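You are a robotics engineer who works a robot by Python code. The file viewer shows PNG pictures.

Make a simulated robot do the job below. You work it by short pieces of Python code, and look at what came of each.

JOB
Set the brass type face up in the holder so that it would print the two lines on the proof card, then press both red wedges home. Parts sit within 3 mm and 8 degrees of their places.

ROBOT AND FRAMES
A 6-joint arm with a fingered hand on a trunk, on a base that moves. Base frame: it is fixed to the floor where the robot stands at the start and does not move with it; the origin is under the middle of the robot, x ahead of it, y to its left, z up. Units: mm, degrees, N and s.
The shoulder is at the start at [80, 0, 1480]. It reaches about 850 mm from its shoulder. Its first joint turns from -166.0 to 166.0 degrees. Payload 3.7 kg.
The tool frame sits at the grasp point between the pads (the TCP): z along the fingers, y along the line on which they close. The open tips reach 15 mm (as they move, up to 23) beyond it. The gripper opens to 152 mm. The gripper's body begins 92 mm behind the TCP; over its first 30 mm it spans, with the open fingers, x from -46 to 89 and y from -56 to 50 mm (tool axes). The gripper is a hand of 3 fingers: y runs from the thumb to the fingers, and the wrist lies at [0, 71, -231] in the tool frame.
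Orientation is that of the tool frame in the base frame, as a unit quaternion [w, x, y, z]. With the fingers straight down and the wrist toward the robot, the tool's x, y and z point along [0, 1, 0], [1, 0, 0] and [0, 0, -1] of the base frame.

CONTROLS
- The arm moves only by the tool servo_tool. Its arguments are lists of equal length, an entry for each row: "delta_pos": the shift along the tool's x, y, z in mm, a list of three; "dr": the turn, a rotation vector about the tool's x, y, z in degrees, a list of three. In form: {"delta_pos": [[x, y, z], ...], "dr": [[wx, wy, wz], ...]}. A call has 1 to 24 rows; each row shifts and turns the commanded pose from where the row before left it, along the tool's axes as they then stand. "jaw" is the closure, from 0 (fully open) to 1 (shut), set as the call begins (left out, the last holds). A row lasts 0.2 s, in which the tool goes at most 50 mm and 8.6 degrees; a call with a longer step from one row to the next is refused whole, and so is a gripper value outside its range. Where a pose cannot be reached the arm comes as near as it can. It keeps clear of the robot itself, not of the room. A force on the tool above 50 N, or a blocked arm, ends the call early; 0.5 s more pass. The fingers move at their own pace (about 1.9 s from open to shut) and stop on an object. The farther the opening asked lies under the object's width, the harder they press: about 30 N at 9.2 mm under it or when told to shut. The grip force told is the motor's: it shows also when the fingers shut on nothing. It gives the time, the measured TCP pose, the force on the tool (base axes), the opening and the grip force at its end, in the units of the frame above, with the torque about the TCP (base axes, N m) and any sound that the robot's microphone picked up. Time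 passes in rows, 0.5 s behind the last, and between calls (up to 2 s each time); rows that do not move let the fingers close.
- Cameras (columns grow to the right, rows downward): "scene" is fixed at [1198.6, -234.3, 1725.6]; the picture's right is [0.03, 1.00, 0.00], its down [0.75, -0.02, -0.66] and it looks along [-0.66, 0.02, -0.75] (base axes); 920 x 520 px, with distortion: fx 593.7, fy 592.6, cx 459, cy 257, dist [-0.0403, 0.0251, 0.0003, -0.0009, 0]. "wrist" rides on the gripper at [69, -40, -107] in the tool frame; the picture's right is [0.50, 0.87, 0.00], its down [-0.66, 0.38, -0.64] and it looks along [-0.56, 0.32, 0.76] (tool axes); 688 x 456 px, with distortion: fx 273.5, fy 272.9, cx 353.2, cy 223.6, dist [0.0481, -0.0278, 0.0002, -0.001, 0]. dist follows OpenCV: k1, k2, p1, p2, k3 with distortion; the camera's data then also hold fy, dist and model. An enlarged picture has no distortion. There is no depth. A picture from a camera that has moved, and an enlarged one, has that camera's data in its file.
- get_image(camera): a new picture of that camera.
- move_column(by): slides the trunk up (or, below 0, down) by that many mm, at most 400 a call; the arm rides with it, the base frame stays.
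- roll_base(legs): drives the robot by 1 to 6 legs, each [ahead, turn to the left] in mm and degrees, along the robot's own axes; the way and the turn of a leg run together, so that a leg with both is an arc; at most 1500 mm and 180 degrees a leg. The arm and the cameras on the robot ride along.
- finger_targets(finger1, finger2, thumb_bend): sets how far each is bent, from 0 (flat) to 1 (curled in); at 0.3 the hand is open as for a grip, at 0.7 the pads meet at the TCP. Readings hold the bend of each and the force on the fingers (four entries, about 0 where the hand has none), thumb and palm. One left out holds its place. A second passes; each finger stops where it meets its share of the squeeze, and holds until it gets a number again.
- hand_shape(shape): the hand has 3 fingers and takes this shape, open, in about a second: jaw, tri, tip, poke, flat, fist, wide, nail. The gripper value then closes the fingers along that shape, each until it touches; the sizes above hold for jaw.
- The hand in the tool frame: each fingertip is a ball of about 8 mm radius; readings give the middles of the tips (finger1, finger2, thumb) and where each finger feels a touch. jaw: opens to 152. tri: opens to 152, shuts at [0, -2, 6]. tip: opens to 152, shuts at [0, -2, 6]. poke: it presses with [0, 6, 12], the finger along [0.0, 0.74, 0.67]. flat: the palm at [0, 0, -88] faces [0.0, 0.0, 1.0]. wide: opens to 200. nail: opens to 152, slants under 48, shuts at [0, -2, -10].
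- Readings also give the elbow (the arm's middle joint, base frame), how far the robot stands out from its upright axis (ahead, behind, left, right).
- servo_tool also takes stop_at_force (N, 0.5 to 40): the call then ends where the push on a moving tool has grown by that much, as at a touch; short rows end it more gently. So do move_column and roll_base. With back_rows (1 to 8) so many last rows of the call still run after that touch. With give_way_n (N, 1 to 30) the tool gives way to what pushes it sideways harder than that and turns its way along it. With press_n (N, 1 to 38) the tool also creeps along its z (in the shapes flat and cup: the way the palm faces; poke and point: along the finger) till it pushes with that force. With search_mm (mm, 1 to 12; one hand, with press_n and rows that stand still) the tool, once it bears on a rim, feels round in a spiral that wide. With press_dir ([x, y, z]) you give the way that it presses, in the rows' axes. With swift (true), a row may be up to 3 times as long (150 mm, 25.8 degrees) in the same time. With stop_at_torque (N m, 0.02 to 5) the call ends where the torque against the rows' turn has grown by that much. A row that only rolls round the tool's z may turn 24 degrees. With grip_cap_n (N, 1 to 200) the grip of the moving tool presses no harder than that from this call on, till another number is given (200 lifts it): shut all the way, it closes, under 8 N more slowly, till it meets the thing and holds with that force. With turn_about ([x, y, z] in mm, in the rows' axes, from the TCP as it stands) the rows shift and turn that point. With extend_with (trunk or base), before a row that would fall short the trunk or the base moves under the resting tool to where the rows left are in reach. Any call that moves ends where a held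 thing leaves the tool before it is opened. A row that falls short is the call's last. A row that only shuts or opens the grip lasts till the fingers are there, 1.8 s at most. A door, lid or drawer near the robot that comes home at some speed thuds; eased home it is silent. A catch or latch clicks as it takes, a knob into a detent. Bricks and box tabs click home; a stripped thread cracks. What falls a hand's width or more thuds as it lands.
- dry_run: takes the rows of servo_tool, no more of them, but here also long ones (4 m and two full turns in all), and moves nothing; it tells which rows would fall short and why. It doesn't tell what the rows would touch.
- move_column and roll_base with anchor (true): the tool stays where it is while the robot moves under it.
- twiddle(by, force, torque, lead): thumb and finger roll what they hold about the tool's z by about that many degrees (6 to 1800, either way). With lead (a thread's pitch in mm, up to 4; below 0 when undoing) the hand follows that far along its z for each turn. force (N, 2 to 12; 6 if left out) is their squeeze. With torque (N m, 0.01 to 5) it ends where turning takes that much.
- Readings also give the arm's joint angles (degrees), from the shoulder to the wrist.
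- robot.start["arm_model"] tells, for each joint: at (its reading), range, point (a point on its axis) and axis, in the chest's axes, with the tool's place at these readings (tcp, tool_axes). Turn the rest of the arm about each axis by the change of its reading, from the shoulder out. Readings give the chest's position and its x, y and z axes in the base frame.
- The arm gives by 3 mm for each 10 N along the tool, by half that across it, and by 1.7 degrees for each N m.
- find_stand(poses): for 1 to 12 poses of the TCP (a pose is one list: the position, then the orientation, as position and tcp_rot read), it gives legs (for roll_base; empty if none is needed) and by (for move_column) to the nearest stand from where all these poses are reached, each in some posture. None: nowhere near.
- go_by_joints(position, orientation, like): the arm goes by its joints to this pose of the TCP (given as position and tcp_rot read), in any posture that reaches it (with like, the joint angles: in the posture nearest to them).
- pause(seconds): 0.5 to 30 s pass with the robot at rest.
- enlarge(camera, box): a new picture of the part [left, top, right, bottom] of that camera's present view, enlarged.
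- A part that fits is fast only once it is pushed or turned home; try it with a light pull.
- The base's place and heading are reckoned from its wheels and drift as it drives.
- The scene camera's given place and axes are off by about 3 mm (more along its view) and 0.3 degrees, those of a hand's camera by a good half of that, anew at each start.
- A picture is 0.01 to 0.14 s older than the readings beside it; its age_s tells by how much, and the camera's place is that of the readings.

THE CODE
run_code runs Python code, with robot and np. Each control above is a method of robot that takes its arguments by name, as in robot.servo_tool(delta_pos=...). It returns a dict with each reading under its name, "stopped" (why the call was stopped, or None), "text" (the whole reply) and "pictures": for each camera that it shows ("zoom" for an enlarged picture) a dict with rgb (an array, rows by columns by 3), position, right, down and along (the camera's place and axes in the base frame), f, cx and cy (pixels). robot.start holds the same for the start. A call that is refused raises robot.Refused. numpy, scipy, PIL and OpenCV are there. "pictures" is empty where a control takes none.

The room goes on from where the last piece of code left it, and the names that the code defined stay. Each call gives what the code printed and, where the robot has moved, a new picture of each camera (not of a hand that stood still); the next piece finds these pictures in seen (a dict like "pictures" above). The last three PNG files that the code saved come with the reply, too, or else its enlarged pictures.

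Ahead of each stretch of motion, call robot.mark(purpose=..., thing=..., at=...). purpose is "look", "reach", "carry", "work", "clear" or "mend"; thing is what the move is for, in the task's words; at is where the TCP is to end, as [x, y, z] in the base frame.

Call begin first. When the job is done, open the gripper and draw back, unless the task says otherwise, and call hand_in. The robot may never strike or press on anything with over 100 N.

Request:
begin()

```text
The code runs in /workdir/runs/start0.
time: 0.0
position: [271.8, -533.5, 1172.0]
tcp_rot: [0.0, 0.706, 0.708, 0.0]
force: [-0.5, 0.1, 0.9]
wrist_torque: [0.01, -0.01, 0.01]
gripper_width: 151.8
finger_force: 0.2
shape: jaw
bend: [0.3, 0.3, 0.3]
finger forces: [0.1, 0.0, 0.1, 0.1, 0.0, 0.1]
fingertips: [[72.9, 41.8, 6.0], [-73.0, 42.2, 5.6], [0.1, -83.9, 5.2]]
joint angles: [63.7, 68.5, 0.0, 32.7, -39.7, -115.2, -76.7]
elbow: [228.1, -296.1, 1387.8]
trunk travel left (down, up): [-840.0, 0.0]
robot x, y, heading: [0.3, 1.4, 0.3]
stands out: [400.0, 268.0, 304.0, 618.0]
chest position: [0.4, -0.3, 1479.8]
chest axes: [[1.0, 0.0, 0.0], [0.0, 1.0, 0.0002], [0.0, -0.0002, 1.0]]
at 0 s; pictures: scene, wrist
```

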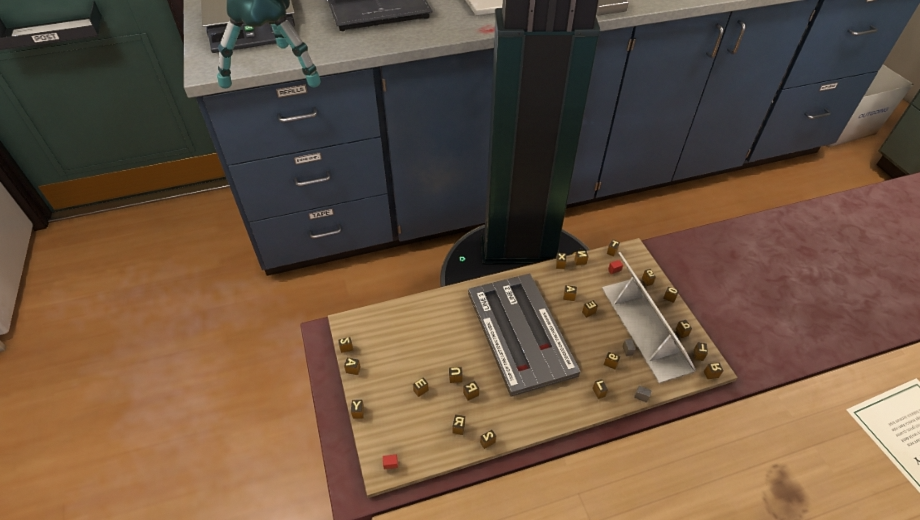

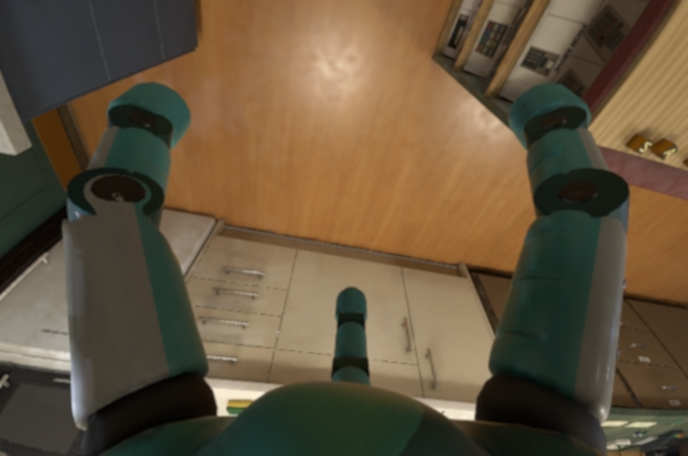

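```python
import pprint
from PIL import Image
print({k:(v if k!='pictures' else None) for k,v in robot.start.items() if k!='text'})
for k,v in robot.start['pictures'].items():
    print(k,{a:(b if a!='rgb' else b.shape) for a,b in v.items()})
r=robot.enlarge(camera='scene',box=[450,250,610,410]); print(r['text'])
print({a:(b if a!='rgb' else b.shape) for a,b in r['pictures']['zoom'].items()})
Image.fromarray(r['pictures']['zoom']['rgb']).save('a.png')
r=robot.enlarge(camera='scene',box=[540,225,750,415])
Image.fromarray(r['pictures']['zoom']['rgb']).save('b.png')
r=robot.enlarge(camera='scene',box=[325,320,515,490])
Image.fromarray(r['pictures']['zoom']['rgb']).save('c.png')
```

```text
{'stopped': None, 'time': 0.0, 'position': [271.8, -533.5, 1172.0], 'tcp_rot': [0.0, 0.706, 0.708, 0.0], 'force': [-0.5, 0.1, 0.9], 'wrist_torque': [0.01, -0.01, 0.01], 'gripper_width': 151.8, 'finger_force': 0.2, 'shape': 'jaw', 'bend': [0.3, 0.3, 0.3], 'finger forces': [0.1, 0.0, 0.1, 0.1, 0.0, 0.1], 'fingertips': [[72.9, 41.8, 6.0], [-73.0, 42.2, 5.6], [0.1, -83.9, 5.2]], 'joint angles': [63.7, 68.5, 0.0, 32.7, -39.7, -115.2, -76.7], 'elbow': [228.1, -296.1, 1387.8], 'trunk travel left (down, up)': [-840.0, 0.0], 'robot x, y, heading': [0.3, 1.4, 0.3], 'stands out': [400.0, 268.0, 304.0, 618.0], 'chest position': [0.4, -0.3, 1479.8], 'chest axes': [[1.0, 0.0, 0.0], [0.0, 1.0, 0.0002], [0.0, -0.0002, 1.0]], 'pictures': None, 'arm_model': {'at': [63.69, 68.47, 0.0, 32.74, -39.65, -115.17, -76.68], 'range': [[-164.0, 164.0], [-66.0, 124.0], [0.0, 0.0], [2.0, 147.0], [-164.0, 164.0], [-115.0, 55.0], [-172.0, 172.0]], 'point': [[80.0, 0.3, 98.3], [80.0, 0.3, 0.1], [122.2, -85.1, -37.5], [226.4, -295.9, -92.5], [265.8, -375.6, -110.6], [343.2, -532.1, -76.0], [298.2, -532.3, -129.7]], 'axis':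 [[0.0, -0.0002, -1.0], [-0.8964, -0.4432, 0.0001], [0.0, 0.0, 0.0], [-0.8964, -0.4432, 0.0001], [0.4348, -0.8793, 0.1945], [-0.7451, -0.23, 0.626], [-0.6426, -0.0036, -0.7662]], 'slides': [False, False, False, False, False, False, False], 'tcp': [272.6, -532.9, -306.6], 'tool_axes': [[-0.002, 1.0, -0.003], [1.0, 0.002, 0.0002], [0.0002, -0.003, -1.0]]}}
scene {'position': array([1198.6, -234.3, 1725.6]), 'right': array([0.0318, 0.9995, 0.    ]), 'down': array([ 0.7522, -0.0239, -0.6585]), 'along': array([-0.6581,  0.0209, -0.7526]), 'f': 593.7, 'cx': 459.0, 'cy': 257.0, 'fy': 592.6, 'dist': array([-0.0403,  0.0251,  0.0003, -0.0009,  0.    ]), 'model': 'radial', 'age_s': 0.046, 'rgb': (520, 920, 3)}
wrist {'position': array([ 233.4, -465.2, 1279.8]), 'right': array([ 8.652e-01,  5.014e-01, -8.000e-04]), 'down': array([ 0.3836, -0.661 ,  0.6449]), 'along': array([ 0.3228, -0.5583, -0.7643]), 'f': 273.5, 'cx': 353.2, 'cy': 223.6, 'fy': 272.9, 'dist': array([ 0.0481, -0.0278,  0.0002, -0.001 ,  0.    ]), 'model': 'radial', 'age_s': 0.042, 'rgb': (456, 688, 3)}
3.21 times; it has an f, cx and cy of its own
{'position': array([1198.6, -234.3, 1725.6]), 'right': array([0.0318, 0.9995, 0.    ]), 'down': array([ 0.7522, -0.0239, -0.6585]), 'along': array([-0.6581,  0.0209, -0.7526]), 'f': 1906.6, 'cx': 230.5, 'cy': 22.7, 'age_s': 0.046, 'rgb': (518, 920, 3)}
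at 0 s; pictures: a.png, b.png, c.png
```

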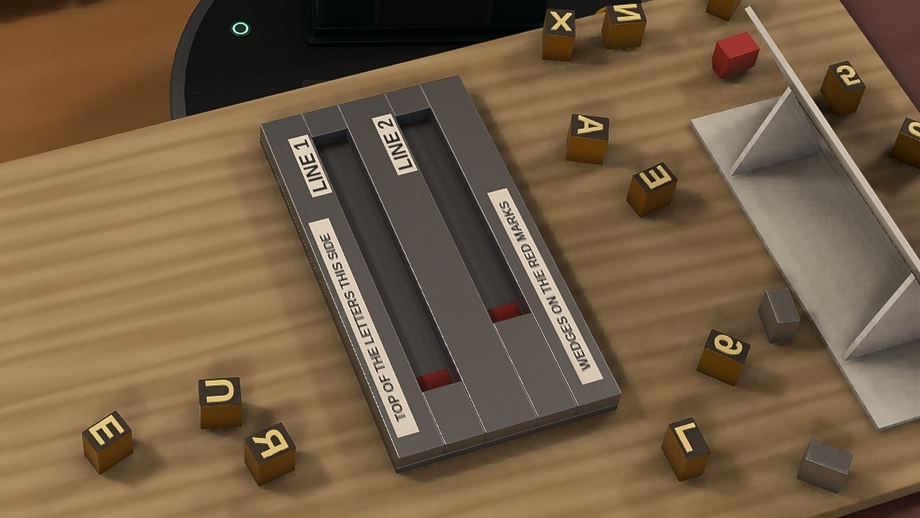

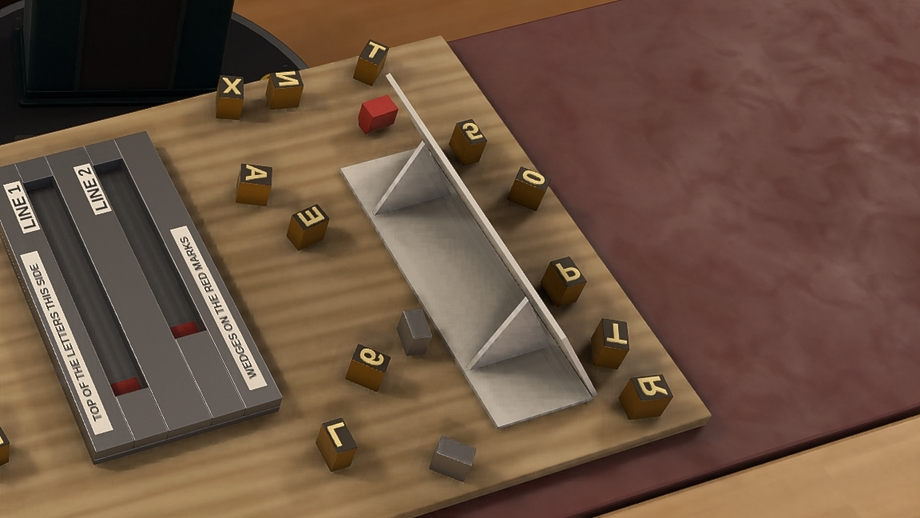

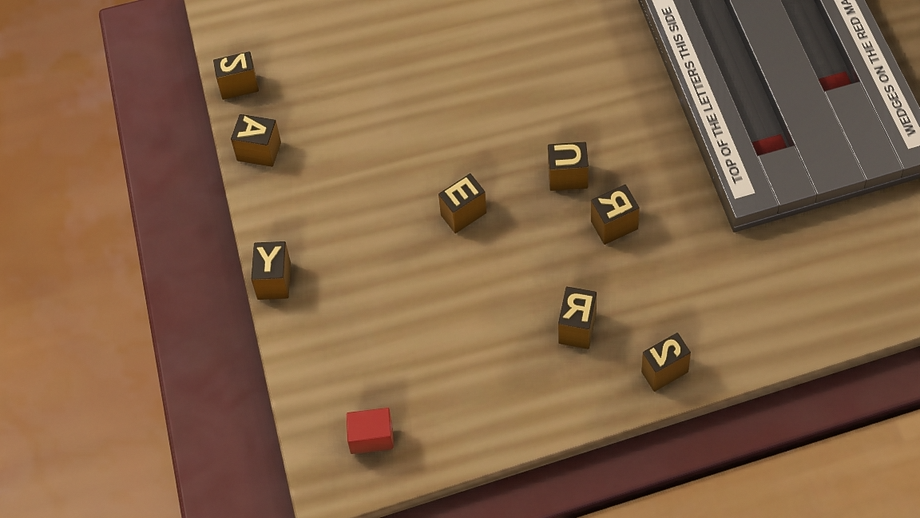

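```python
import cv2
Z={}
def zoom(cam,box,name):
    r=robot.enlarge(camera=cam,box=box)
    p=r['pictures']['zoom']; Z[name]=p
    Image.fromarray(p['rgb']).save(name+'.png')
    print(name,r['text'],p['f'],p['cx'],p['cy'],p['rgb'].shape)
    return p
zoom('scene',[600,235,753,321],'a')
zoom('scene',[600,315,753,401],'b')
zoom('wrist',[590,90,688,200],'c')
```

```text
a 5.91 times; it has an f, cx and cy of its own 3511.0 -836.4 133.3 (518, 920, 3)
b 5.90 times; it has an f, cx and cy of its own 3501.7 -834.2 -343.3 (518, 920, 3)
c 4.07 times; it has an f, cx and cy of its own 1112.3 -813.8 547.0 (452, 688, 3)
at 0 s; pictures: a.png, b.png, c.png
```

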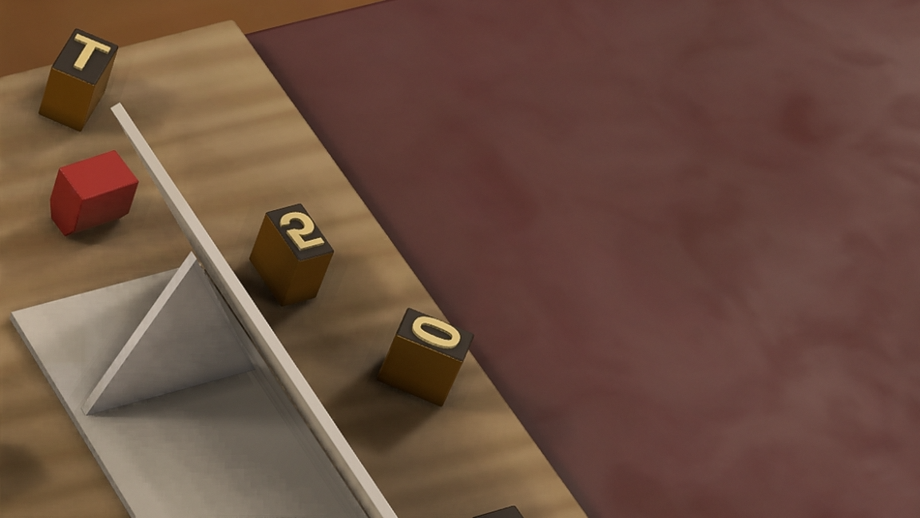

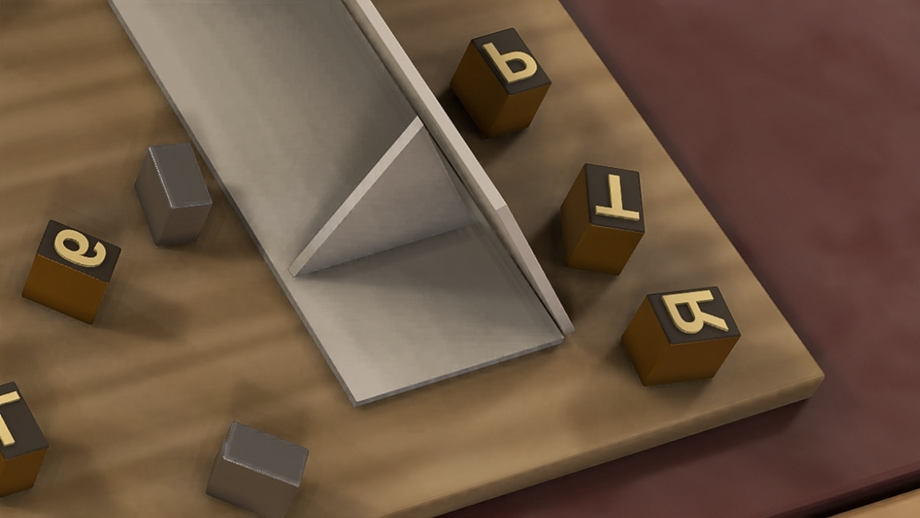

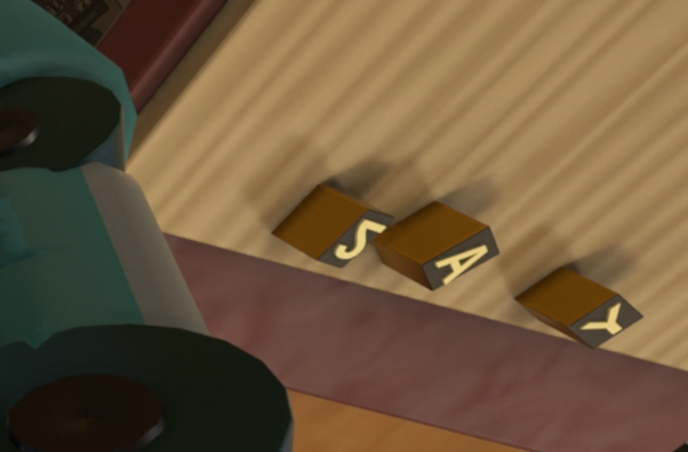

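```python
zoom('scene',[300,330,453,416+6],'d')
zoom('scene',[400,360,553,446],'e')
def ray(p,u,v):
    if 'dist' in p:
        K=np.array([[p['f'],0,p['cx']],[0,p.get('fy',p['f']),p['cy']],[0,0,1]])
        x,y=cv2.undistortPoints(np.array([[[u,v]]],float),K,np.array(p['dist']))[0,0]
    else:
        x=(u-p['cx'])/p['f']; y=(v-p['cy'])/p['f']
    d=np.array(p['along'])+x*np.array(p['right'])+y*np.array(p['down'])
    return np.array(p['position'],float),d/np.linalg.norm(d)
def onz(p,u,v,z):
    o,d=ray(p,u,v); return o+d*(z-o[2])/d[2]
def tri(obs):
    A=np.zeros((3,3));b=np.zeros(3);rs=[]
    for p,u,v in obs:
        o,d=ray(p,u,v); M=np.eye(3)-np.outer(d,d); A+=M;b+=M@o;rs.append((o,M))
    X=np.linalg.solve(A,b)
    return X,[round(float(np.linalg.norm(M@(X-o))),2) for o,M in rs]
def proj(p,X):
    X=np.atleast_2d(np.array(X,float))-np.array(p['position'])
    x=X@p['right']/(X@p['along']); y=X@p['down']/(X@p['along'])
    if 'dist' in p:
        k1,k2,p1,p2,k3=p['dist']; r2=x*x+y*y; s=1+k1*r2+k2*r2*r2+k3*r2**3
        x,y=x*s+2*p1*x*y+p2*(r2+2*x*x), y*s+p1*(r2+2*y*y)+2*p2*x*y
    return np.stack([p['f']*x+p['cx'],p.get('fy',p['f'])*y+p['cy']],1)
```

```text
d 5.57 times; it has an f, cx and cy of its own 3307.5 921.5 -407.7 (518, 920, 3)
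e 5.95 times; it has an f, cx and cy of its own 3532.3 354.6 -614.6 (518, 920, 3)
at 0 s; pictures: d.png, e.png
```

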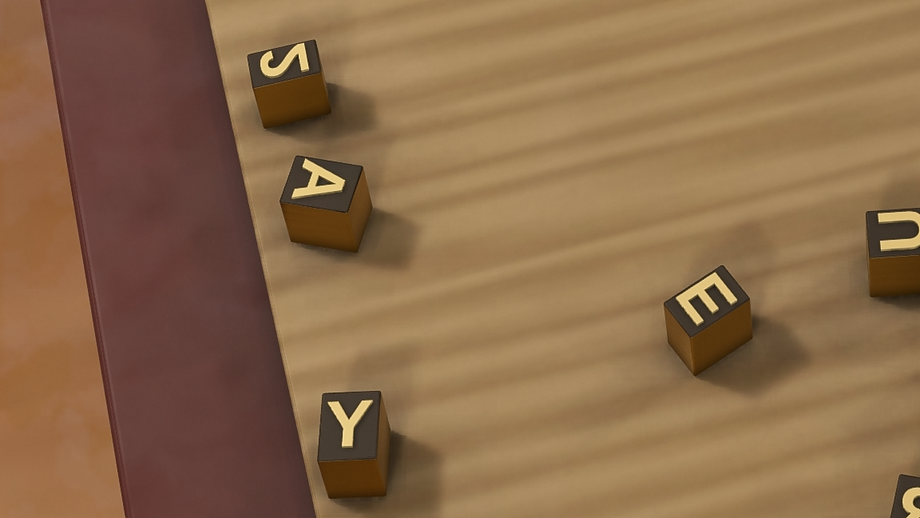

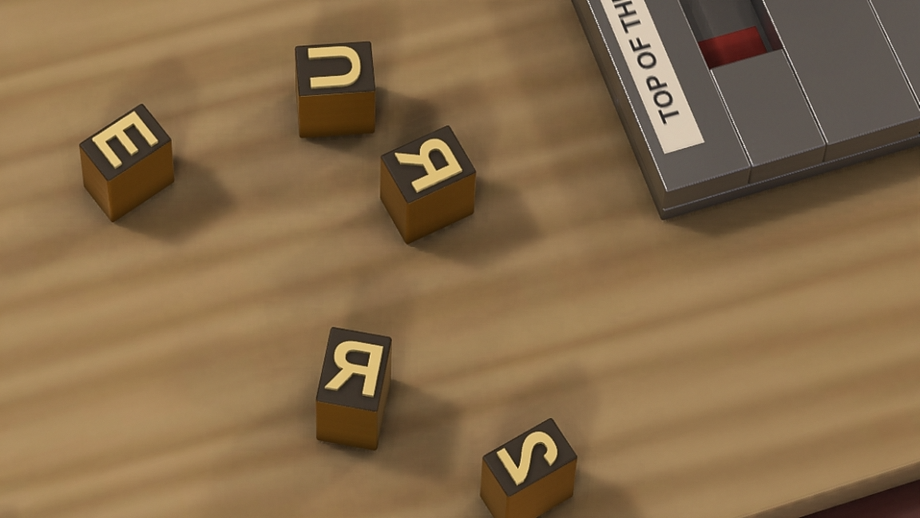

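```python
c,d=Z['c'],Z['d']
for a,b in [((424,262),(296,156)),((490,226),(363,166)),((498,252),(349,211)),((433,290),(280,201)),((642,316),(376,458)),((594,349),(318,460)),((617,295),(381,391)),((571,328),(322,392))]:
    print(tri([(c,*a),(d,*b)]))
```

```text
(array([ 697.16342181, -397.32772571,  915.96372251]), [1.84, 1.84])
(array([ 701.37703848, -378.6710289 ,  916.22985363]), [2.46, 2.46])
(array([ 715.47613021, -381.66697794,  915.68626432]), [2.6, 2.6])
(array([ 711.74932033, -400.81650736,  916.07709539]), [2.22, 2.22])
(array([ 790.32230582, -367.89662159,  915.3138278 ]), [2.04, 2.04])
(array([ 790.68182461, -383.07231443,  915.95744685]), [2.02, 2.02])
(array([ 771.23886998, -368.39714344,  915.89943247]), [2.5, 2.5])
(array([ 771.43264917, -383.53847485,  916.91729648]), [1.99, 1.99])
at 0 s; pictures: none, as the robot has not moved
```

```python
np.set_printoptions(precision=1,suppress=True,linewidth=150)
def height(p,top,bot,ztop):
    T=onz(p,*top,ztop); o,dd=ray(p,*bot)
    t=((T-o)[:2]@dd[:2])/(dd[:2]@dd[:2]); return T,o+t*dd
print(height(Z['d'],(376,458),(386,494),916),height(Z['d'],(318,460),(329,497),916))
print(height(Z['e'],(378,410),(378,448),916),height(Z['b'],(671,345),(646,385),916))
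S0=robot.get_image(camera='scene')['pictures']['scene']
for n,uv in dict(b1=(328,316),b2=(639,239),b3=(737,378),b4=(367,496)).items(): print(n,onz(S0,*uv,894))
zoom('scene',[450,265,603,351],'h1');zoom('scene',[465,320,618,406],'h2');zoom('scene',[520,232,673,322],'h3')
```

```text
(array([ 790.3, -365.8,  916. ]), array([ 790.3, -365.7,  894.9])) (array([ 790.4, -381.1,  916. ]), array([ 790.4, -381.1,  894.4]))
(array([ 821.3, -216.6,  916. ]), array([ 821.3, -216.5,  894.6])) (array([742.8, 174.9, 916. ]), array([742.9, 175. , 895.2]))
b1 [ 598.9 -440.   894. ]
b2 [436.4 135.8 894. ]
b3 [741.7 223.3 894. ]
b4 [ 906.8 -352.1  894. ]
h1 5.98 times; it has an f, cx and cy of its own 3552.6 54.2 -47.9 (518, 920, 3)
h2 5.96 times; it has an f, cx and cy of its own 3535.6 -34.0 -376.3 (518, 920, 3)
h3 5.70 times; it has an f, cx and cy of its own 3386.4 -328.2 143.7 (518, 920, 3)
at 0 s; pictures: h1.png, h2.png, h3.png
```

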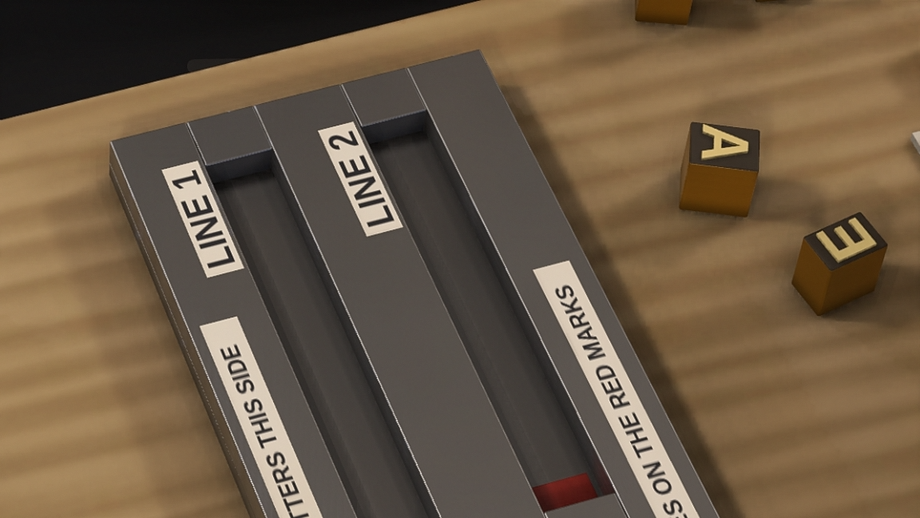

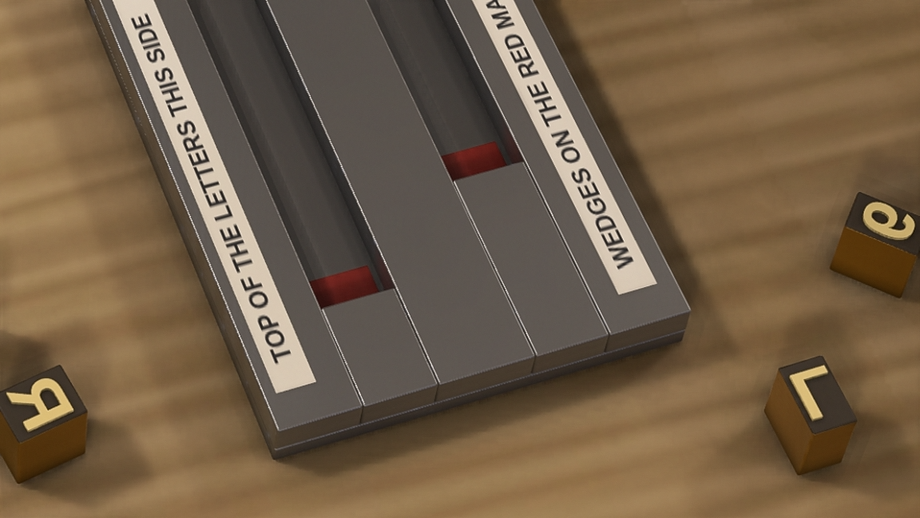

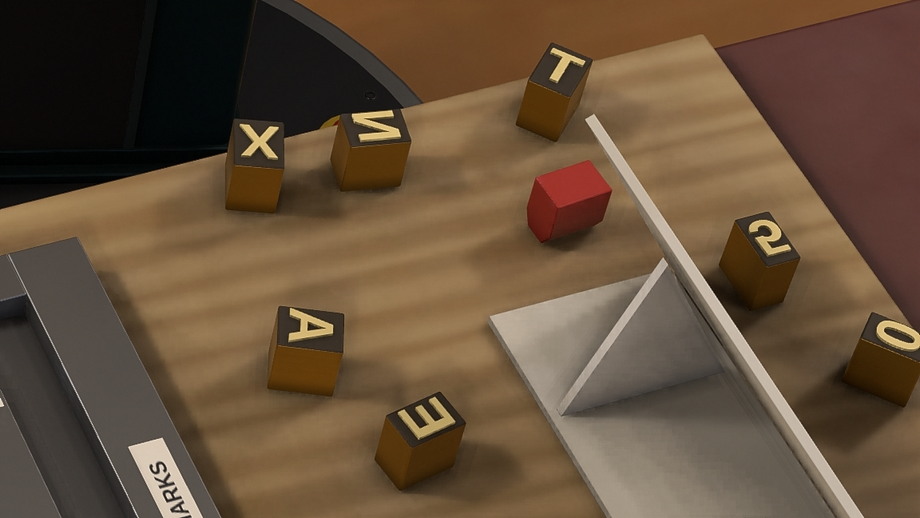

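```python
def height2(p,top,bot,zbot):
    B=onz(p,*bot,zbot); o,dd=ray(p,*top)
    t=((B-o)[:2]@dd[:2])/(dd[:2]@dd[:2]); return o+t*dd,B
zb=894.5
print(height2(Z['h2'],(277,430),(276,460),zb),height2(Z['h2'],(690,310),(682,340),zb))
print(height2(Z['h2'],(277,430),(278,449),zb))
zt=908.5
H={}
for n,(k,u,v) in dict(c00=('h1',111,142),c01=('h1',480,50),c10=('h2',277,430),c11=('h2',690,310),
  s1a=('h1',204,165),s1b=('h1',272,149),s2a=('h1',361,126),s2b=('h1',427,110),s1c=('h2',322,308),s1d=('h2',396,288),s2c=('h2',453,181),s2d=('h2',523,162)).items():
    H[n]=onz(Z[k],u,v,zt); print(n,H[n])
for a,b in [('c00','c01'),('c00','c10'),('c01','c11'),('s1a','s1b'),('s2a','s2b'),('s1a','s1c'),('s1b','s1d'),('s2a','s2c'),('s2b','s2d'),('s1a','s2a')]:
    v=H[b]-H[a];print(a,b,np.linalg.norm(v).round(1),np.degrees(np.arctan2(v[1],v[0])).round(1))
print('stand',onz(Z['b'],356,403,897),onz(Z['b'],563,340,897),onz(Z['a'],12,313,897))
print(height2(Z['b'],(505,205),(573,333),zb), height2(Z['b'],(497,210),(565,338),zb))
for z in (940,960,980,1000): print(z,onz(Z['b'],501,207,z),onz(Z['a'],116,104,z))
```

```text
(array([ 761.7, -140.9,  910.2]), array([ 761.8, -140.2,  894.5])) (array([730.2, -29.6, 909.9]), array([730.3, -29.4, 894.5]))
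(array([ 758.5, -140.3,  904.3]), array([ 758.7, -139.4,  894.5]))
c00 [ 558.3 -197.4  908.5]
c01 [526.9 -85.8 908.5]
c10 [ 760.7 -140.7  908.5]
c11 [729.4 -29.3 908.5]
s1a [ 567.6 -170.7  908.5]
s1b [ 562.3 -150.6  908.5]
s2a [ 554.6 -123.9  908.5]
s2b [ 549.3 -104.   908.5]
s1c [ 725.7 -125.7  908.5]
s1d [ 720.4 -105.7  908.5]
s2c [688.  -86.6 908.5]
s2d [682.6 -66.9 908.5]
c00 c01 115.8 105.7
c00 c10 210.3 15.6
c01 c11 210.2 15.6
s1a s1b 20.8 104.6
s2a s2b 20.6 105.1
s1a s1c 164.4 15.9
s1b s1d 164.3 15.9
s2a s2c 138.5 15.6
s2b s2d 138.4 15.5
s1a s2a 48.6 105.4
stand [746.7  95.6 897. ] [729.7 156.  897. ] [553.8  40.9 897. ]
(array([708.1, 136.6, 931. ]), array([726.2, 160.5, 894.5])) (array([709.7, 134. , 931.1]), array([727.7, 157.9, 894.5]))
940 [714.3 131.2 940. ] [509.1  73.  940. ]
960 [726.6 121.9 960. ] [526.6  65.2 960. ]
980 [738.9 112.6 980. ] [544.2  57.3 980. ]
1000 [ 751.3  103.3 1000. ] [ 561.7   49.5 1000. ]
at 0 s; pictures: none, as the robot has not moved
```

```python
zoom('scene',[190,0,343,95],'a')
zoom('scene',[330,420,483,506],'w1')
im=Z['w1']['rgb'][150:350,270:470]; a=cv2.resize(im,None,fx=3,fy=3,interpolation=cv2.INTER_CUBIC)
im=Z['h3']['rgb'][110:310,470:670]; b=cv2.resize(im,None,fx=3,fy=3,interpolation=cv2.INTER_CUBIC)
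Image.fromarray(np.hstack([a,b])).save('b.png')
import os; os.remove('w1.png')
```

```text
a 5.30 times; it has an f, cx and cy of its own 3146.8 1489.1 1381.3 (518, 920, 3)
w1 5.92 times; it has an f, cx and cy of its own 3512.1 772.3 -968.7 (518, 920, 3)
at 0 s; pictures: a.png, b.png
```

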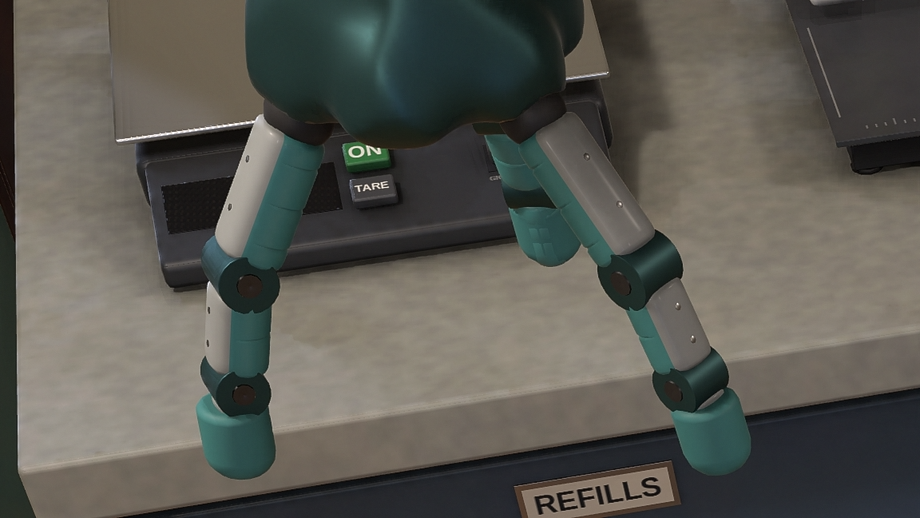

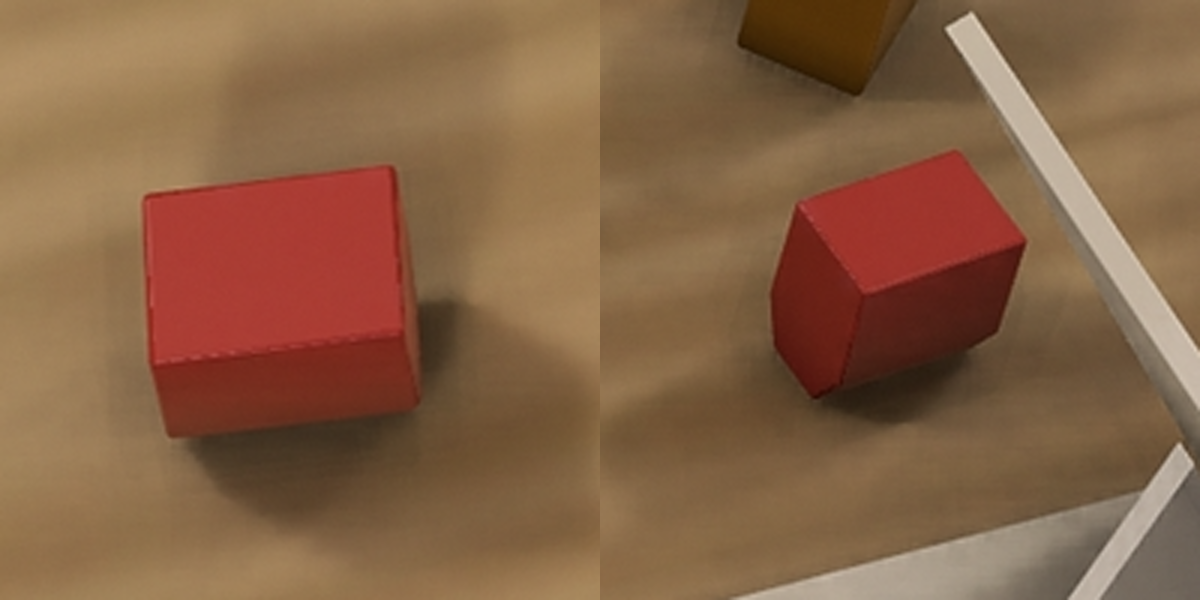

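```python
from scipy.spatial.transform import Rotation as Rot
from scipy.optimize import least_squares
AM=robot.start['arm_model']
def fk(q):
    R=np.eye(3);t=np.zeros(3);pts=[]
    for i in range(7):
        p=np.array(AM['point'][i]);a=np.array(AM['axis'][i]);pts.append(R@p+t)
        if np.linalg.norm(a)<.5: continue
        Ri=Rot.from_rotvec(a/np.linalg.norm(a)*np.radians(q[i]-AM['at'][i])).as_matrix()
        t=t+R@(p-Ri@p);R=R@Ri
    return R@np.array(AM['tcp'])+t, R@np.array(AM['tool_axes']).T, pts
def Rpsi(psi):
    a=np.radians(psi); y=np.array([np.cos(a),np.sin(a),0]); z=np.array([0,0,-1.]); return np.stack([np.cross(y,z),y,z],1)
IDX=[0,1,3,4,5,6]
LO=np.array([AM['range'][i][0] for i in IDX]);HI=np.array([AM['range'][i][1] for i in IDX])
def ik(P,R,q0):
    def f(x):
        q=np.zeros(7);q[IDX]=x;p,r,_=fk(q)
        return np.r_[p-P,200*Rot.from_matrix(r@R.T).as_rotvec()]
    s=least_squares(f,np.clip(np.array(q0)[IDX],LO+.1,HI-.1),bounds=(LO,HI),max_nfev=60)
    q=np.zeros(7);q[IDX]=s.x;return q,np.linalg.norm(s.fun)
print(fk([0,90,0,2,0,0,0])[2])
q=AM['at']
for psi in range(0,361,30):
    q,e=ik(np.array([520,0,-480.]),Rpsi(psi+20),q);print(psi+20,q,round(e,1))
# catalogue: top-face corners in order: top-left, top-right.. (first two = edge at the letter's top)
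CAT=dict(
 S1=('d',[(316,40),(323,71),(252,87),(247,53)]),
 A1=('d',[(363,166),(349,211),(280,201),(296,156)]),
 Y=('d',[(322,392),(381,391),(376,458),(318,460)]),
 E1=('d',[(724,265),(750,299),(690,338),(664,303)]),
 U=('e',[(295,46),(297,97),(375,91),(371,41)]),
 R1=('e',[(448,125),(476,172),(408,203),(381,155)]),
 R2=('e',[(331,327),(392,337),(378,410),(316,401)]),
 S2=('e',[(551,418),(577,456),(507,496),(481,457)]),
 X=('h3',[(233,118),(284,121),(284,170),(226,167)]),
 N=('h3',[(339,114),(345,148),(411,143),(401,108)]),
 T1=('h3',[(551,42),(593,57),(571,97),(528,81)]),
 A2=('h3',[(345,314),(343,352),(272,345),(278,306)]),
 E2=('h3',[(440,392),(465,424),(410,451),(384,419)]),
 n5=('a',[(333,252),(298,261),(265,212),(301,204)]),
 n0=('a',[(473,334),(462,362),(396,337),(408,308)]),
 P=('b',[(551,83),(508,96),(471,40),(514,28)]),
 T2=('b',[(644,233),(589,224),(585,163),(639,171)]),
 R3=('b',[(646,294),(671,345),(740,337),(717,286)]),
 n6=('b',[(52,219),(37,254),(110,283),(121,249)]),
 L=('h2',[(779,366),(822,355),(857,421),(812,433)]),
)
ua=np.radians(15.7);U=np.array([np.cos(ua),np.sin(ua),0]);V=np.array([-np.sin(ua),np.cos(ua),0])
PC={}
for n,(k,cs) in CAT.items():
    c=np.array([onz(Z[k],*x,916) for x in cs]);m=c.mean(0);t=(c[0]+c[1]-c[2]-c[3])/2;w=(c[0]+c[3]-c[1]-c[2])/2
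    PC[n]=(m,np.degrees(np.arctan2(t[1],t[0])))
    print(n,m,'uv',np.array([m@U,m@V]),round(PC[n][1],1),np.array([np.linalg.norm(t),np.linalg.norm(w)]))
for n,k,cs in [('W1','w1',[(270+143/3,150+195/3),(270+395/3,150+166/3),(270+402/3,150+333/3),(270+154/3,150+364/3)]),('W2','h3',[(470+198/3,110+203/3),(470+358/3,110+150/3),(470+426/3,110+241/3),(470+262/3,110+294/3)]),('G1','b',[(149,146),(190,143),(212,204),(171,208)]),('G2','b',[(233,421),(309,449),(300,485),(222,457)])]:
    c=np.array([onz(Z[k],*x,912) for x in cs]);m=c.mean(0);print(n,m,np.array([m@U,m@V]),np.linalg.norm(c-np.roll(c,1,0),axis=1))
```

```text
[array([80. ,  0.3, 98.3]), array([80. ,  0.3,  0.1]), array([182.4,   0.3,   0.1]), array([421.3,   0.3,  35.2]), array([506.2,   0.2,   3. ]), array([684.1,   0.3,   9.2]), array([754.1,   0.3,  11.6])]
20 [  -2.7   63.2    0.     2.   -11.5 -109.1  -16.7] 25.0
50 [  -6.5   62.6    0.     2.   -26.7 -103.   -40.7] 35.9
80 [ -9.2  61.9   0.    2.  -37.7 -92.6 -63.2] 54.1
110 [-10.2  61.3   0.    2.  -42.7 -79.  -86.2] 76.8
140 [  -8.4   61.3    0.     2.   -37.6  -63.  -115.1] 98.9
170 [  -2.6   62.     0.     2.   -12.8  -49.7 -160.7] 112.6
200 [  -7.9   60.8    0.     2.   -15.1  -46.7 -172. ] 132.5
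230 [ -16.    56.5    0.     2.   -29.8  -40.4 -172. ] 184.8
260 [ -20.1   46.5    0.     2.   -55.1  -21.4 -172. ] 240.8
290 [  -3.    54.5    0.     2.  -152.6   55.  -109. ] 158.2
320 [  -4.9   50.9    0.     2.  -162.6   55.  -133.3] 190.7
350 [   0.4   47.8    0.     2.  -164.    55.  -172. ] 213.0
380 [  -3.9   47.8    0.     2.  -164.    55.  -172. ] 251.3
S1 [ 665.5 -401.7  916. ] uv [ 532.  -566.8] 102.3 [20.2 11.5]
A1 [ 706.1 -387.4  916. ] uv [ 574.9 -564. ] 78.8 [19.8 14.8]
Y [ 780.5 -373.6  916. ] uv [ 650.3 -570.9] -178.8 [19.6 15.5]
E1 [ 746.6 -278.7  916. ] uv [ 643.3 -470.3] 124.7 [19.8 13. ]
U [ 726.8 -224.6  916. ] uv [ 638.9 -412.9] -87.2 [20.1 15. ]
R1 [ 755.1 -201.4  916. ] uv [ 672.5 -398.2] 114.7 [19.4 15.1]
R2 [ 810.4 -222.1  916. ] uv [ 720.1 -433.1] 167.7 [19.6 15.3]
S2 [ 834.4 -180.7  916. ] uv [ 754.3 -399.8] 118.3 [19.9 11.4]
X [496.6 -26.1 916. ] uv [ 471.  -159.5] 168.7 [21.  17.2]
N [491.2  12.2 916. ] uv [ 476.2 -121.1] -85.4 [20.9 14.7]
T1 [467.7  77.  916. ] uv [471.1 -52.4] 147.5 [20.2 14.3]
A2 [571.5 -21.  916. ] uv [ 544.5 -174.8] 80.2 [20.8 15.1]
E2 [607.1   7.8 916. ] uv [ 586.5 -156.8] 117.2 [20.5 13.1]
n5 [-295.2 -785.   916. ] uv [-496.6 -675.8] 28.8 [55.3 17.8]
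n0 [-195.3 -698.6  916. ] uv [-377.1 -619.7] 56.0 [43.3 25.7]
P [652.6 158.5 916. ] uv [671.1 -24. ] 14.9 [19.5 13.7]
T2 [697.5 173.8 916. ] uv [718.5 -21.4] -13.7 [19.9 14.3]
R3 [734.2 183.6 916. ] uv [756.5 -21.9] -84.7 [19.3 15.5]
n6 [709.6  25.9 916. ] uv [ 690.1 -167.1] -119.5 [19.7 11.9]
L [758.9  -2.6 916. ] uv [ 729.8 -207.9] -165.1 [19.8 12.2]
W1 [ 863.3 -321.   912. ] [ 744.3 -542.6] [13.7 19.9 13.6 19.4]
W2 [513.1  72.6 912. ] [513.6 -69. ] [13.4 19.6 13.6 19.9]
G1 [684.1  59.5 912. ] [ 674.7 -127.8] [20.  11.5 19.7 11.4]
G2 [768.4  62.8 912. ] [ 756.7 -147.5] [11.4 19.7 11.2 20. ]
at 0 s; pictures: none, as the robot has not moved
```

```python
zoom('scene',[600,235,753,321],'a')
for n in ('n5','n0'):
    k,cs=CAT[n];c=np.array([onz(Z[k],*x,916) for x in cs]);m=c.mean(0);t=(c[0]+c[1]-c[2]-c[3])/2;w=(c[0]+c[3]-c[1]-c[2])/2
    PC[n]=(m,np.degrees(np.arctan2(t[1],t[0])));print(n,m,'uv',np.array([m@U,m@V]),round(PC[n][1],1),np.array([np.linalg.norm(t),np.linalg.norm(w)]))
os.remove('a.png')
for uv in [(301,323),(919,173),(327,519),(700,222)]:
    p=onz(S0,*uv,882);print(p,p@U,p@V)
for uv in [(441,280),(590,247),(470,233),(520,220)]:
    for z in (0,100,200): print(uv,z,onz(S0,*uv,z))
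zoom('wrist',[400,0,688,190],'c2')
zoom('scene',[400,150,680,310],'c3')
W0=robot.start['pictures']['wrist']
for uv in [(432,57),(510,122)]:
    p=onz(W0,*uv,0);print('floor',p,p@U,p@V)
```

```text
a 5.91 times; it has an f, cx and cy of its own 3511.0 -836.4 133.3 (518, 920, 3)
n5 [540.7 126.3 916. ] uv [554.7 -24.7] 15.1 [19.7 11.8]
n0 [580.7 156.3 916. ] uv [601.3  -6.7] 59.0 [19.3 12. ]
[ 603.7 -488.   882. ] 449.1053850142696 -633.0979621472572
[247.1 808.5 882. ] 456.63464042470036 711.4937339618789
[ 932.4 -406.5  882. ] 787.5875287917614 -643.6197747167803
[382.8 275.4 882. ] 443.0654866761292 161.52744366805126
(441, 280) 0 [-198.2 -257.2    0. ]
(441, 280) 100 [-117.2 -255.9  100. ]
(441, 280) 200 [ -36.3 -254.6  200. ]
(590, 247) 0 [-346.3  329.9    0. ]
(590, 247) 100 [-256.7  297.2  100. ]
(590, 247) 200 [-167.2  264.5  200. ]
(470, 233) 0 [-436.8 -138.3    0. ]
(470, 233) 100 [-342.  -143.9  100. ]
(470, 233) 200 [-247.2 -149.4  200. ]
(520, 220) 0 [-503.7   69.3    0. ]
(520, 220) 100 [-405.    51.7  100. ]
(520, 220) 200 [-306.4   34.1  200. ]
c2 2.24 times; it has an f, cx and cy of its own 611.6 -101.5 526.4 (452, 688, 3)
c3 3.21 times; it has an f, cx and cy of its own 1903.6 197.7 346.0 (518, 920, 3)
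floor [ 608.8 -485.4    0. ] 454.7209236163612 -631.9832864180603
floor [1091.2 -506.4    0. ] 913.4541224808576 -782.8298486880373
at 0 s; pictures: c2.png, c3.png
```

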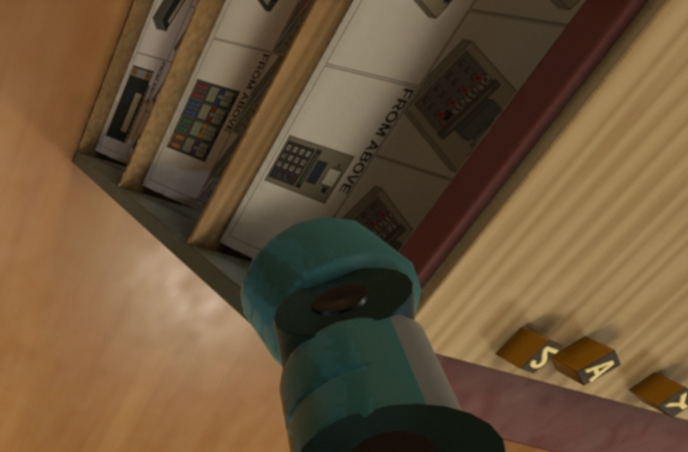

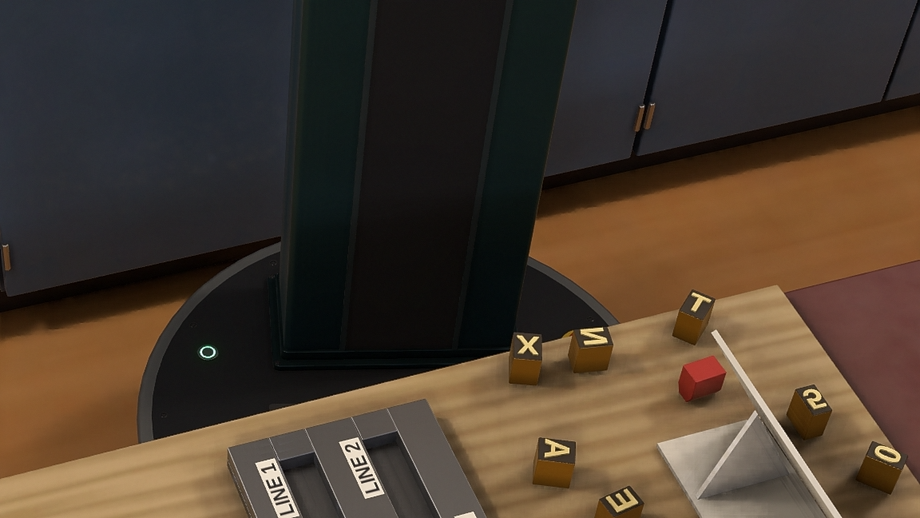

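```python
import time
Q0=[0,90,0,0,0,0,0]
p0,R0,pts0=fk(Q0)
SH=pts0[1].copy();EL=pts0[3]-SH;WR=pts0[5]-pts0[3]
L1=np.hypot(EL[0],EL[2]);A1=np.arctan2(EL[2],EL[0]);L2=np.hypot(WR[0],WR[2]);A2=np.arctan2(WR[2],WR[0])
WT=R0.T@(pts0[5]-p0)
print(L1,np.degrees(A1),L2,np.degrees(A2),WT)
def Rz(a): c,s=np.cos(a),np.sin(a);return np.array([[c,-s,0],[s,c,0],[0,0,1]])
def Rup(a): c,s=np.cos(a),np.sin(a);return np.array([[c,0,-s],[0,1,0],[s,0,c]])
def aik(P,R,stand):
    # stand=(x,y,heading,zshoulder). returns q (q6<0 branch), reach slack, elbow
    x,y,h,z=stand;Rb=Rz(np.radians(h));P=Rb.T@(np.array(P)-[x,y,z]);R=Rb.T@R
    w=P+R@WT-SH;az=np.arctan2(w[1],w[0]);r=np.hypot(w[0],w[1]);D=np.hypot(r,w[2])
    Dm=np.sqrt(L1**2+L2**2+2*L1*L2*np.cos(np.radians(2)+A2-A1)); slack=L1+L2-D
    c=np.clip((D*D-L1*L1-L2*L2)/(2*L1*L2),-1,1);g=np.arccos(c)
    t1=np.arctan2(w[2],r)-np.arctan2(L2*np.sin(g),L1+L2*np.cos(g))
    q2=t1-A1;q4=g+A1-A2
    M=(Rz(az)@Rup(q2+q4)).T@R@R0.T   # = Rx(q5) Rup(q6) Rx(q7*s)
    a=M[:,0];q6=-np.arccos(np.clip(a[0],-1,1));q5=np.arctan2(a[1],-a[2])
    N=(Rot.from_rotvec([q5,0,0]).as_matrix()@Rup(q6)).T@M;q7=np.arctan2(N[2,1],N[1,1])
    el=Rb@(SH+Rz(az)@np.array([L1*np.cos(t1),0,L1*np.sin(t1)]))+[x,y,z]
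    return np.degrees([-az,q2+np.pi/2,0,q4,q5,q6,q7]),slack,el
print(aik([271.8,-533.5,1172],Rpsi(0),(0,0,0,1480)))
for psi in (30,100,-100,-150):
    q,s,el=aik([500,-100,1000],Rpsi(psi),(0,0,0,1400));print(q,s,fk(q)[0]+[0,0,1400],(fk(q)[1]-Rpsi(psi)).round(2).max())
```

```text
343.13577326111397 5.863552882416631 264.0153466594074 -7.634644283486527 [  -0.    70.7 -230.5]
(array([  63.8,   68.9,    0. ,   31.4,  -39.4, -114.6,  -76.1]), np.float64(7.246578507063873), array([ 226.1, -296.9, 1390.2]))
[   7.7   37.2    0.    78.3  -39.8 -142.1  -63.9] 92.77823537282325 [ 500.  -100.1 1000. ] 0.0
[   4.3   25.     0.   100.8  -41.1 -108.7 -124. ] 164.4792025003253 [ 500.  -100.   999.9] 0.0
[  22.6   30.     0.    91.9   47.4 -121.6  103.4] 134.01630449102737 [ 499.9 -100.1 1000. ] -0.0
[ 20.7  21.4   0.  107.2  30.3 -99.1 142.2] 187.78960483891626 [ 499.9 -100.  1000. ] -0.0
at 0 s; pictures: none, as the robot has not moved
```

```python
for n in H: print(n,np.array([H[n]@U,H[n]@V]),end='; ')
print()
def uvz(u,v,z): return u*U+v*V+[0,0,z]
def marg(P,psi,st,R=None):
    q,s,el=aik(P,Rpsi(psi) if R is None else R,st)
    return min(q[5]+115,172-abs(q[6]),164-abs(q[4]),q[3]-17,147-q[3],s*3,(el[2]-1050)/5,-q[5]-8)
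OPT={'a':195.7,'b':-44.3,'c':75.7}
PC['W1']=(np.array([863.3,-321,912]),96.);PC['W2']=(np.array([513.1,72.6,912]),115.);PC['G1']=(np.array([684.1,59.5,912]),5.);PC['G2']=(np.array([768.4,62.8,912]),60.)
SYM={'W1','W2','G1','G2','X','N','n0'}
def pickm(n,o,st):
    m,t=PC[n];best=-99
    for fl in ((0,180) if n in SYM else (0,)):
        psi=OPT[o]+(t+fl+74.3)
        best=max(best,min(marg([m[0],m[1],z],psi,st) for z in (917,960)))
    return best
def placem(o,st):
    return min(marg(uvz(u,v,z),OPT[o],st) for u in (510,650) for v in (-307,-259) for z in (922,955))
HS=[1480,1440,1400,1360,1320,1280]
res=[]
for ub in (0,40,80,120,160):
  for vb in (-450,-400,-350,-300,-250,-200,-150,-100,-50,0):
    b=uvz(ub,vb,0)
    for hd in (0,15.7):
      pl={(o,h):placem(o,(b[0],b[1],hd,h)) for o in OPT for h in HS}
      pk={(n,o,h):pickm(n,o,(b[0],b[1],hd,h)) for n in PC for o in OPT for h in HS}
      fixed=max((sum(max(min(pk[n,o,h],pl[o,h]) for o in OPT)>0 for n in PC),h) for h in HS)
      var=sum(max(min(max(pk[n,o,h] for h in HS),max(pl[o,h] for h in HS)) for o in OPT)>0 for n in PC)
      res.append((var,fixed,ub,vb,hd,{o:round(pl[o,fixed[1]]) for o in OPT}))
res.sort(key=lambda r:(-r[0],-r[1][0]))
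for r in res[:25]:print(r)
```

```text
c00 [ 484.  -341.1]; c01 [ 484.  -225.2]; c10 [ 694.3 -341.3]; c11 [ 694.3 -225.5]; s1a [ 500.2 -318. ]; s1b [ 500.6 -297.1]; s2a [ 500.4 -269.4]; s2b [ 500.6 -248.7]; s1c [ 664.6 -317.4]; s1d [ 664.9 -296.6]; s2c [ 638.9 -269.5]; s2d [ 639.  -249.1]; 
(np.int64(22), (np.int64(17), 1480), 160, -450, 0, {'a': 17, 'b': 5, 'c': -35})
(np.int64(21), (np.int64(16), 1480), 160, -100, 0, {'a': 15, 'b': -24, 'c': 2})
(np.int64(20), (np.int64(17), 1480), 160, -450, 15.7, {'a': 16, 'b': 2, 'c': -24})
(np.int64(20), (np.int64(14), 1480), 120, -450, 15.7, {'a': 15, 'b': 3, 'c': -91})
(np.int64(19), (np.int64(15), 1480), 160, -100, 15.7, {'a': 17, 'b': -24, 'c': 4})
(np.int64(18), (np.int64(15), 1480), 120, -100, 0, {'a': 14, 'b': -92, 'c': 2})
(np.int64(17), (np.int64(15), 1480), 120, -100, 15.7, {'a': 17, 'b': -111, 'c': 4})
(np.int64(16), (np.int64(16), 1400), 160, -200, 15.7, {'a': 0, 'b': -36, 'c': -20})
(np.int64(16), (np.int64(15), 1480), 160, -50, 0, {'a': 17, 'b': -67, 'c': 8})
(np.int64(16), (np.int64(15), 1480), 160, -50, 15.7, {'a': 18, 'b': -93, 'c': 10})
(np.int64(16), (np.int64(14), 1400), 160, -150, 0, {'a': 1, 'b': -37, 'c': -16})
(np.int64(16), (np.int64(13), 1400), 160, -350, 0, {'a': 1, 'b': -19, 'c': -36})
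(np.int64(16), (np.int64(13), 1480), 160, -150, 15.7, {'a': 11, 'b': -24, 'c': -2})
(np.int64(16), (np.int64(12), 1440), 120, -200, 15.7, {'a': 1, 'b': -26, 'c': -13})
(np.int64(15), (np.int64(15), 1480), 160, 0, 0, {'a': 18, 'b': -142, 'c': 13})
(np.int64(15), (np.int64(14), 1440), 120, -50, 0, {'a': 10, 'b': -98, 'c': 1})
(np.int64(15), (np.int64(14), 1440), 120, -50, 15.7, {'a': 10, 'b': -122, 'c': 4})
(np.int64(15), (np.int64(14), 1400), 120, 0, 0, {'a': 4, 'b': -123, 'c': 1})
(np.int64(15), (np.int64(14), 1400), 120, 0, 15.7, {'a': 4, 'b': -152, 'c': 4})
(np.int64(15), (np.int64(14), 1440), 160, 0, 15.7, {'a': 11, 'b': -115, 'c': 9})
(np.int64(15), (np.int64(13), 1400), 120, -150, 0, {'a': 1, 'b': -33, 'c': -15})
(np.int64(14), (np.int64(11), 1400), 160, -400, 15.7, {'a': 1, 'b': -16, 'c': -38})
(np.int64(14), (np.int64(9), 1440), 80, -200, 15.7, {'a': 0, 'b': -45, 'c': -11})
(np.int64(13), (np.int64(12), 1440), 120, -150, 15.7, {'a': 8, 'b': -27, 'c': -7})
(np.int64(13), (np.int64(10), 1400), 120, -350, 0, {'a': 0, 'b': -18, 'c': -32})
at 0 s; pictures: none, as the robot has not moved
```

```python
CAMP=np.array([69,-40,-107.])
Rs=Rot.from_quat(np.roll(robot.start['tcp_rot'],-1)).as_matrix()
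CAMR=Rs.T@np.stack([W0['right'],W0['down'],W0['along']],1); CAMP=Rs.T@(W0['position']-np.array(robot.start['position']))
print(CAMP,CAMR.round(3).tolist())
def wcam(P,R):
    M=R@CAMR;return dict(position=np.array(P)+R@CAMP,right=M[:,0],down=M[:,1],along=M[:,2],f=273.5,fy=272.9,cx=353.2,cy=223.6,dist=W0['dist'])
card=[uvz(543,-44,897),uvz(743,-44,897),uvz(743,-92,982),uvz(543,-92,982)]
cn=V*.87+np.array([0,0,.49])
for P,psi,tilt in [((500,80,1130),0,20),((520,60,1130),20,15),((540,60,1120),0,15),((560,60,1100),10,10),((520,120,1130),20,15),((560,20,1100),0,12)]:
    R=Rot.from_rotvec([0,-np.radians(tilt),0]).as_matrix()@Rpsi(psi)
    c=wcam(P,R);d=c['position']-np.mean(card,0)
    q,s,el=aik(P,R,(0,0,0,1480))
    print(P,psi,tilt,q,round(s),proj(c,card).round().tolist(),np.degrees(np.arccos(d@cn/np.linalg.norm(d))).round(),np.linalg.norm(d).round())
```

```text
[  68.4  -38.2 -107.8] [[0.499, -0.662, -0.559], [0.867, 0.382, 0.321], [0.001, -0.645, 0.764]]
(500, 80, 1130) 0 20 [ -11.1   31.5    0.   104.5    9.  -155.3   18.6] 178 [[324.0, 33.0], [473.0, 67.0], [489.0, 137.0], [336.0, 121.0]] 51.0 351.0
(520, 60, 1130) 20 15 [ -10.7   36.4    0.    94.2  -19.5 -154.4  -23.4] 142 [[357.0, 9.0], [475.0, 108.0], [473.0, 175.0], [342.0, 96.0]] 57.0 345.0
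(540, 60, 1120) 0 15 [  -7.3   38.6    0.    87.5    6.3 -150.8   12.1] 120 [[316.0, 1.0], [489.0, 51.0], [505.0, 127.0], [321.0, 95.0]] 54.0 320.0
(560, 60, 1100) 10 10 [  -8.1   44.     0.    71.4   -4.2 -145.4   -4.2] 75 [[331.0, -3.0], [497.0, 89.0], [502.0, 167.0], [317.0, 93.0]] 55.0 296.0
(520, 120, 1130) 20 15 [ -17.9   38.6    0.    89.8  -11.8 -153.7   -9.7] 127 [[313.0, 56.0], [435.0, 136.0], [431.0, 200.0], [296.0, 138.0]] 47.0 351.0
(560, 20, 1100) 0 12 [  -2.2   41.8    0.    76.     1.9 -145.8    3.5] 86 [[331.0, -60.0], [530.0, 14.0], [553.0, 98.0], [333.0, 42.0]] 61.0 293.0
at 0 s; pictures: none, as the robot has not moved
```

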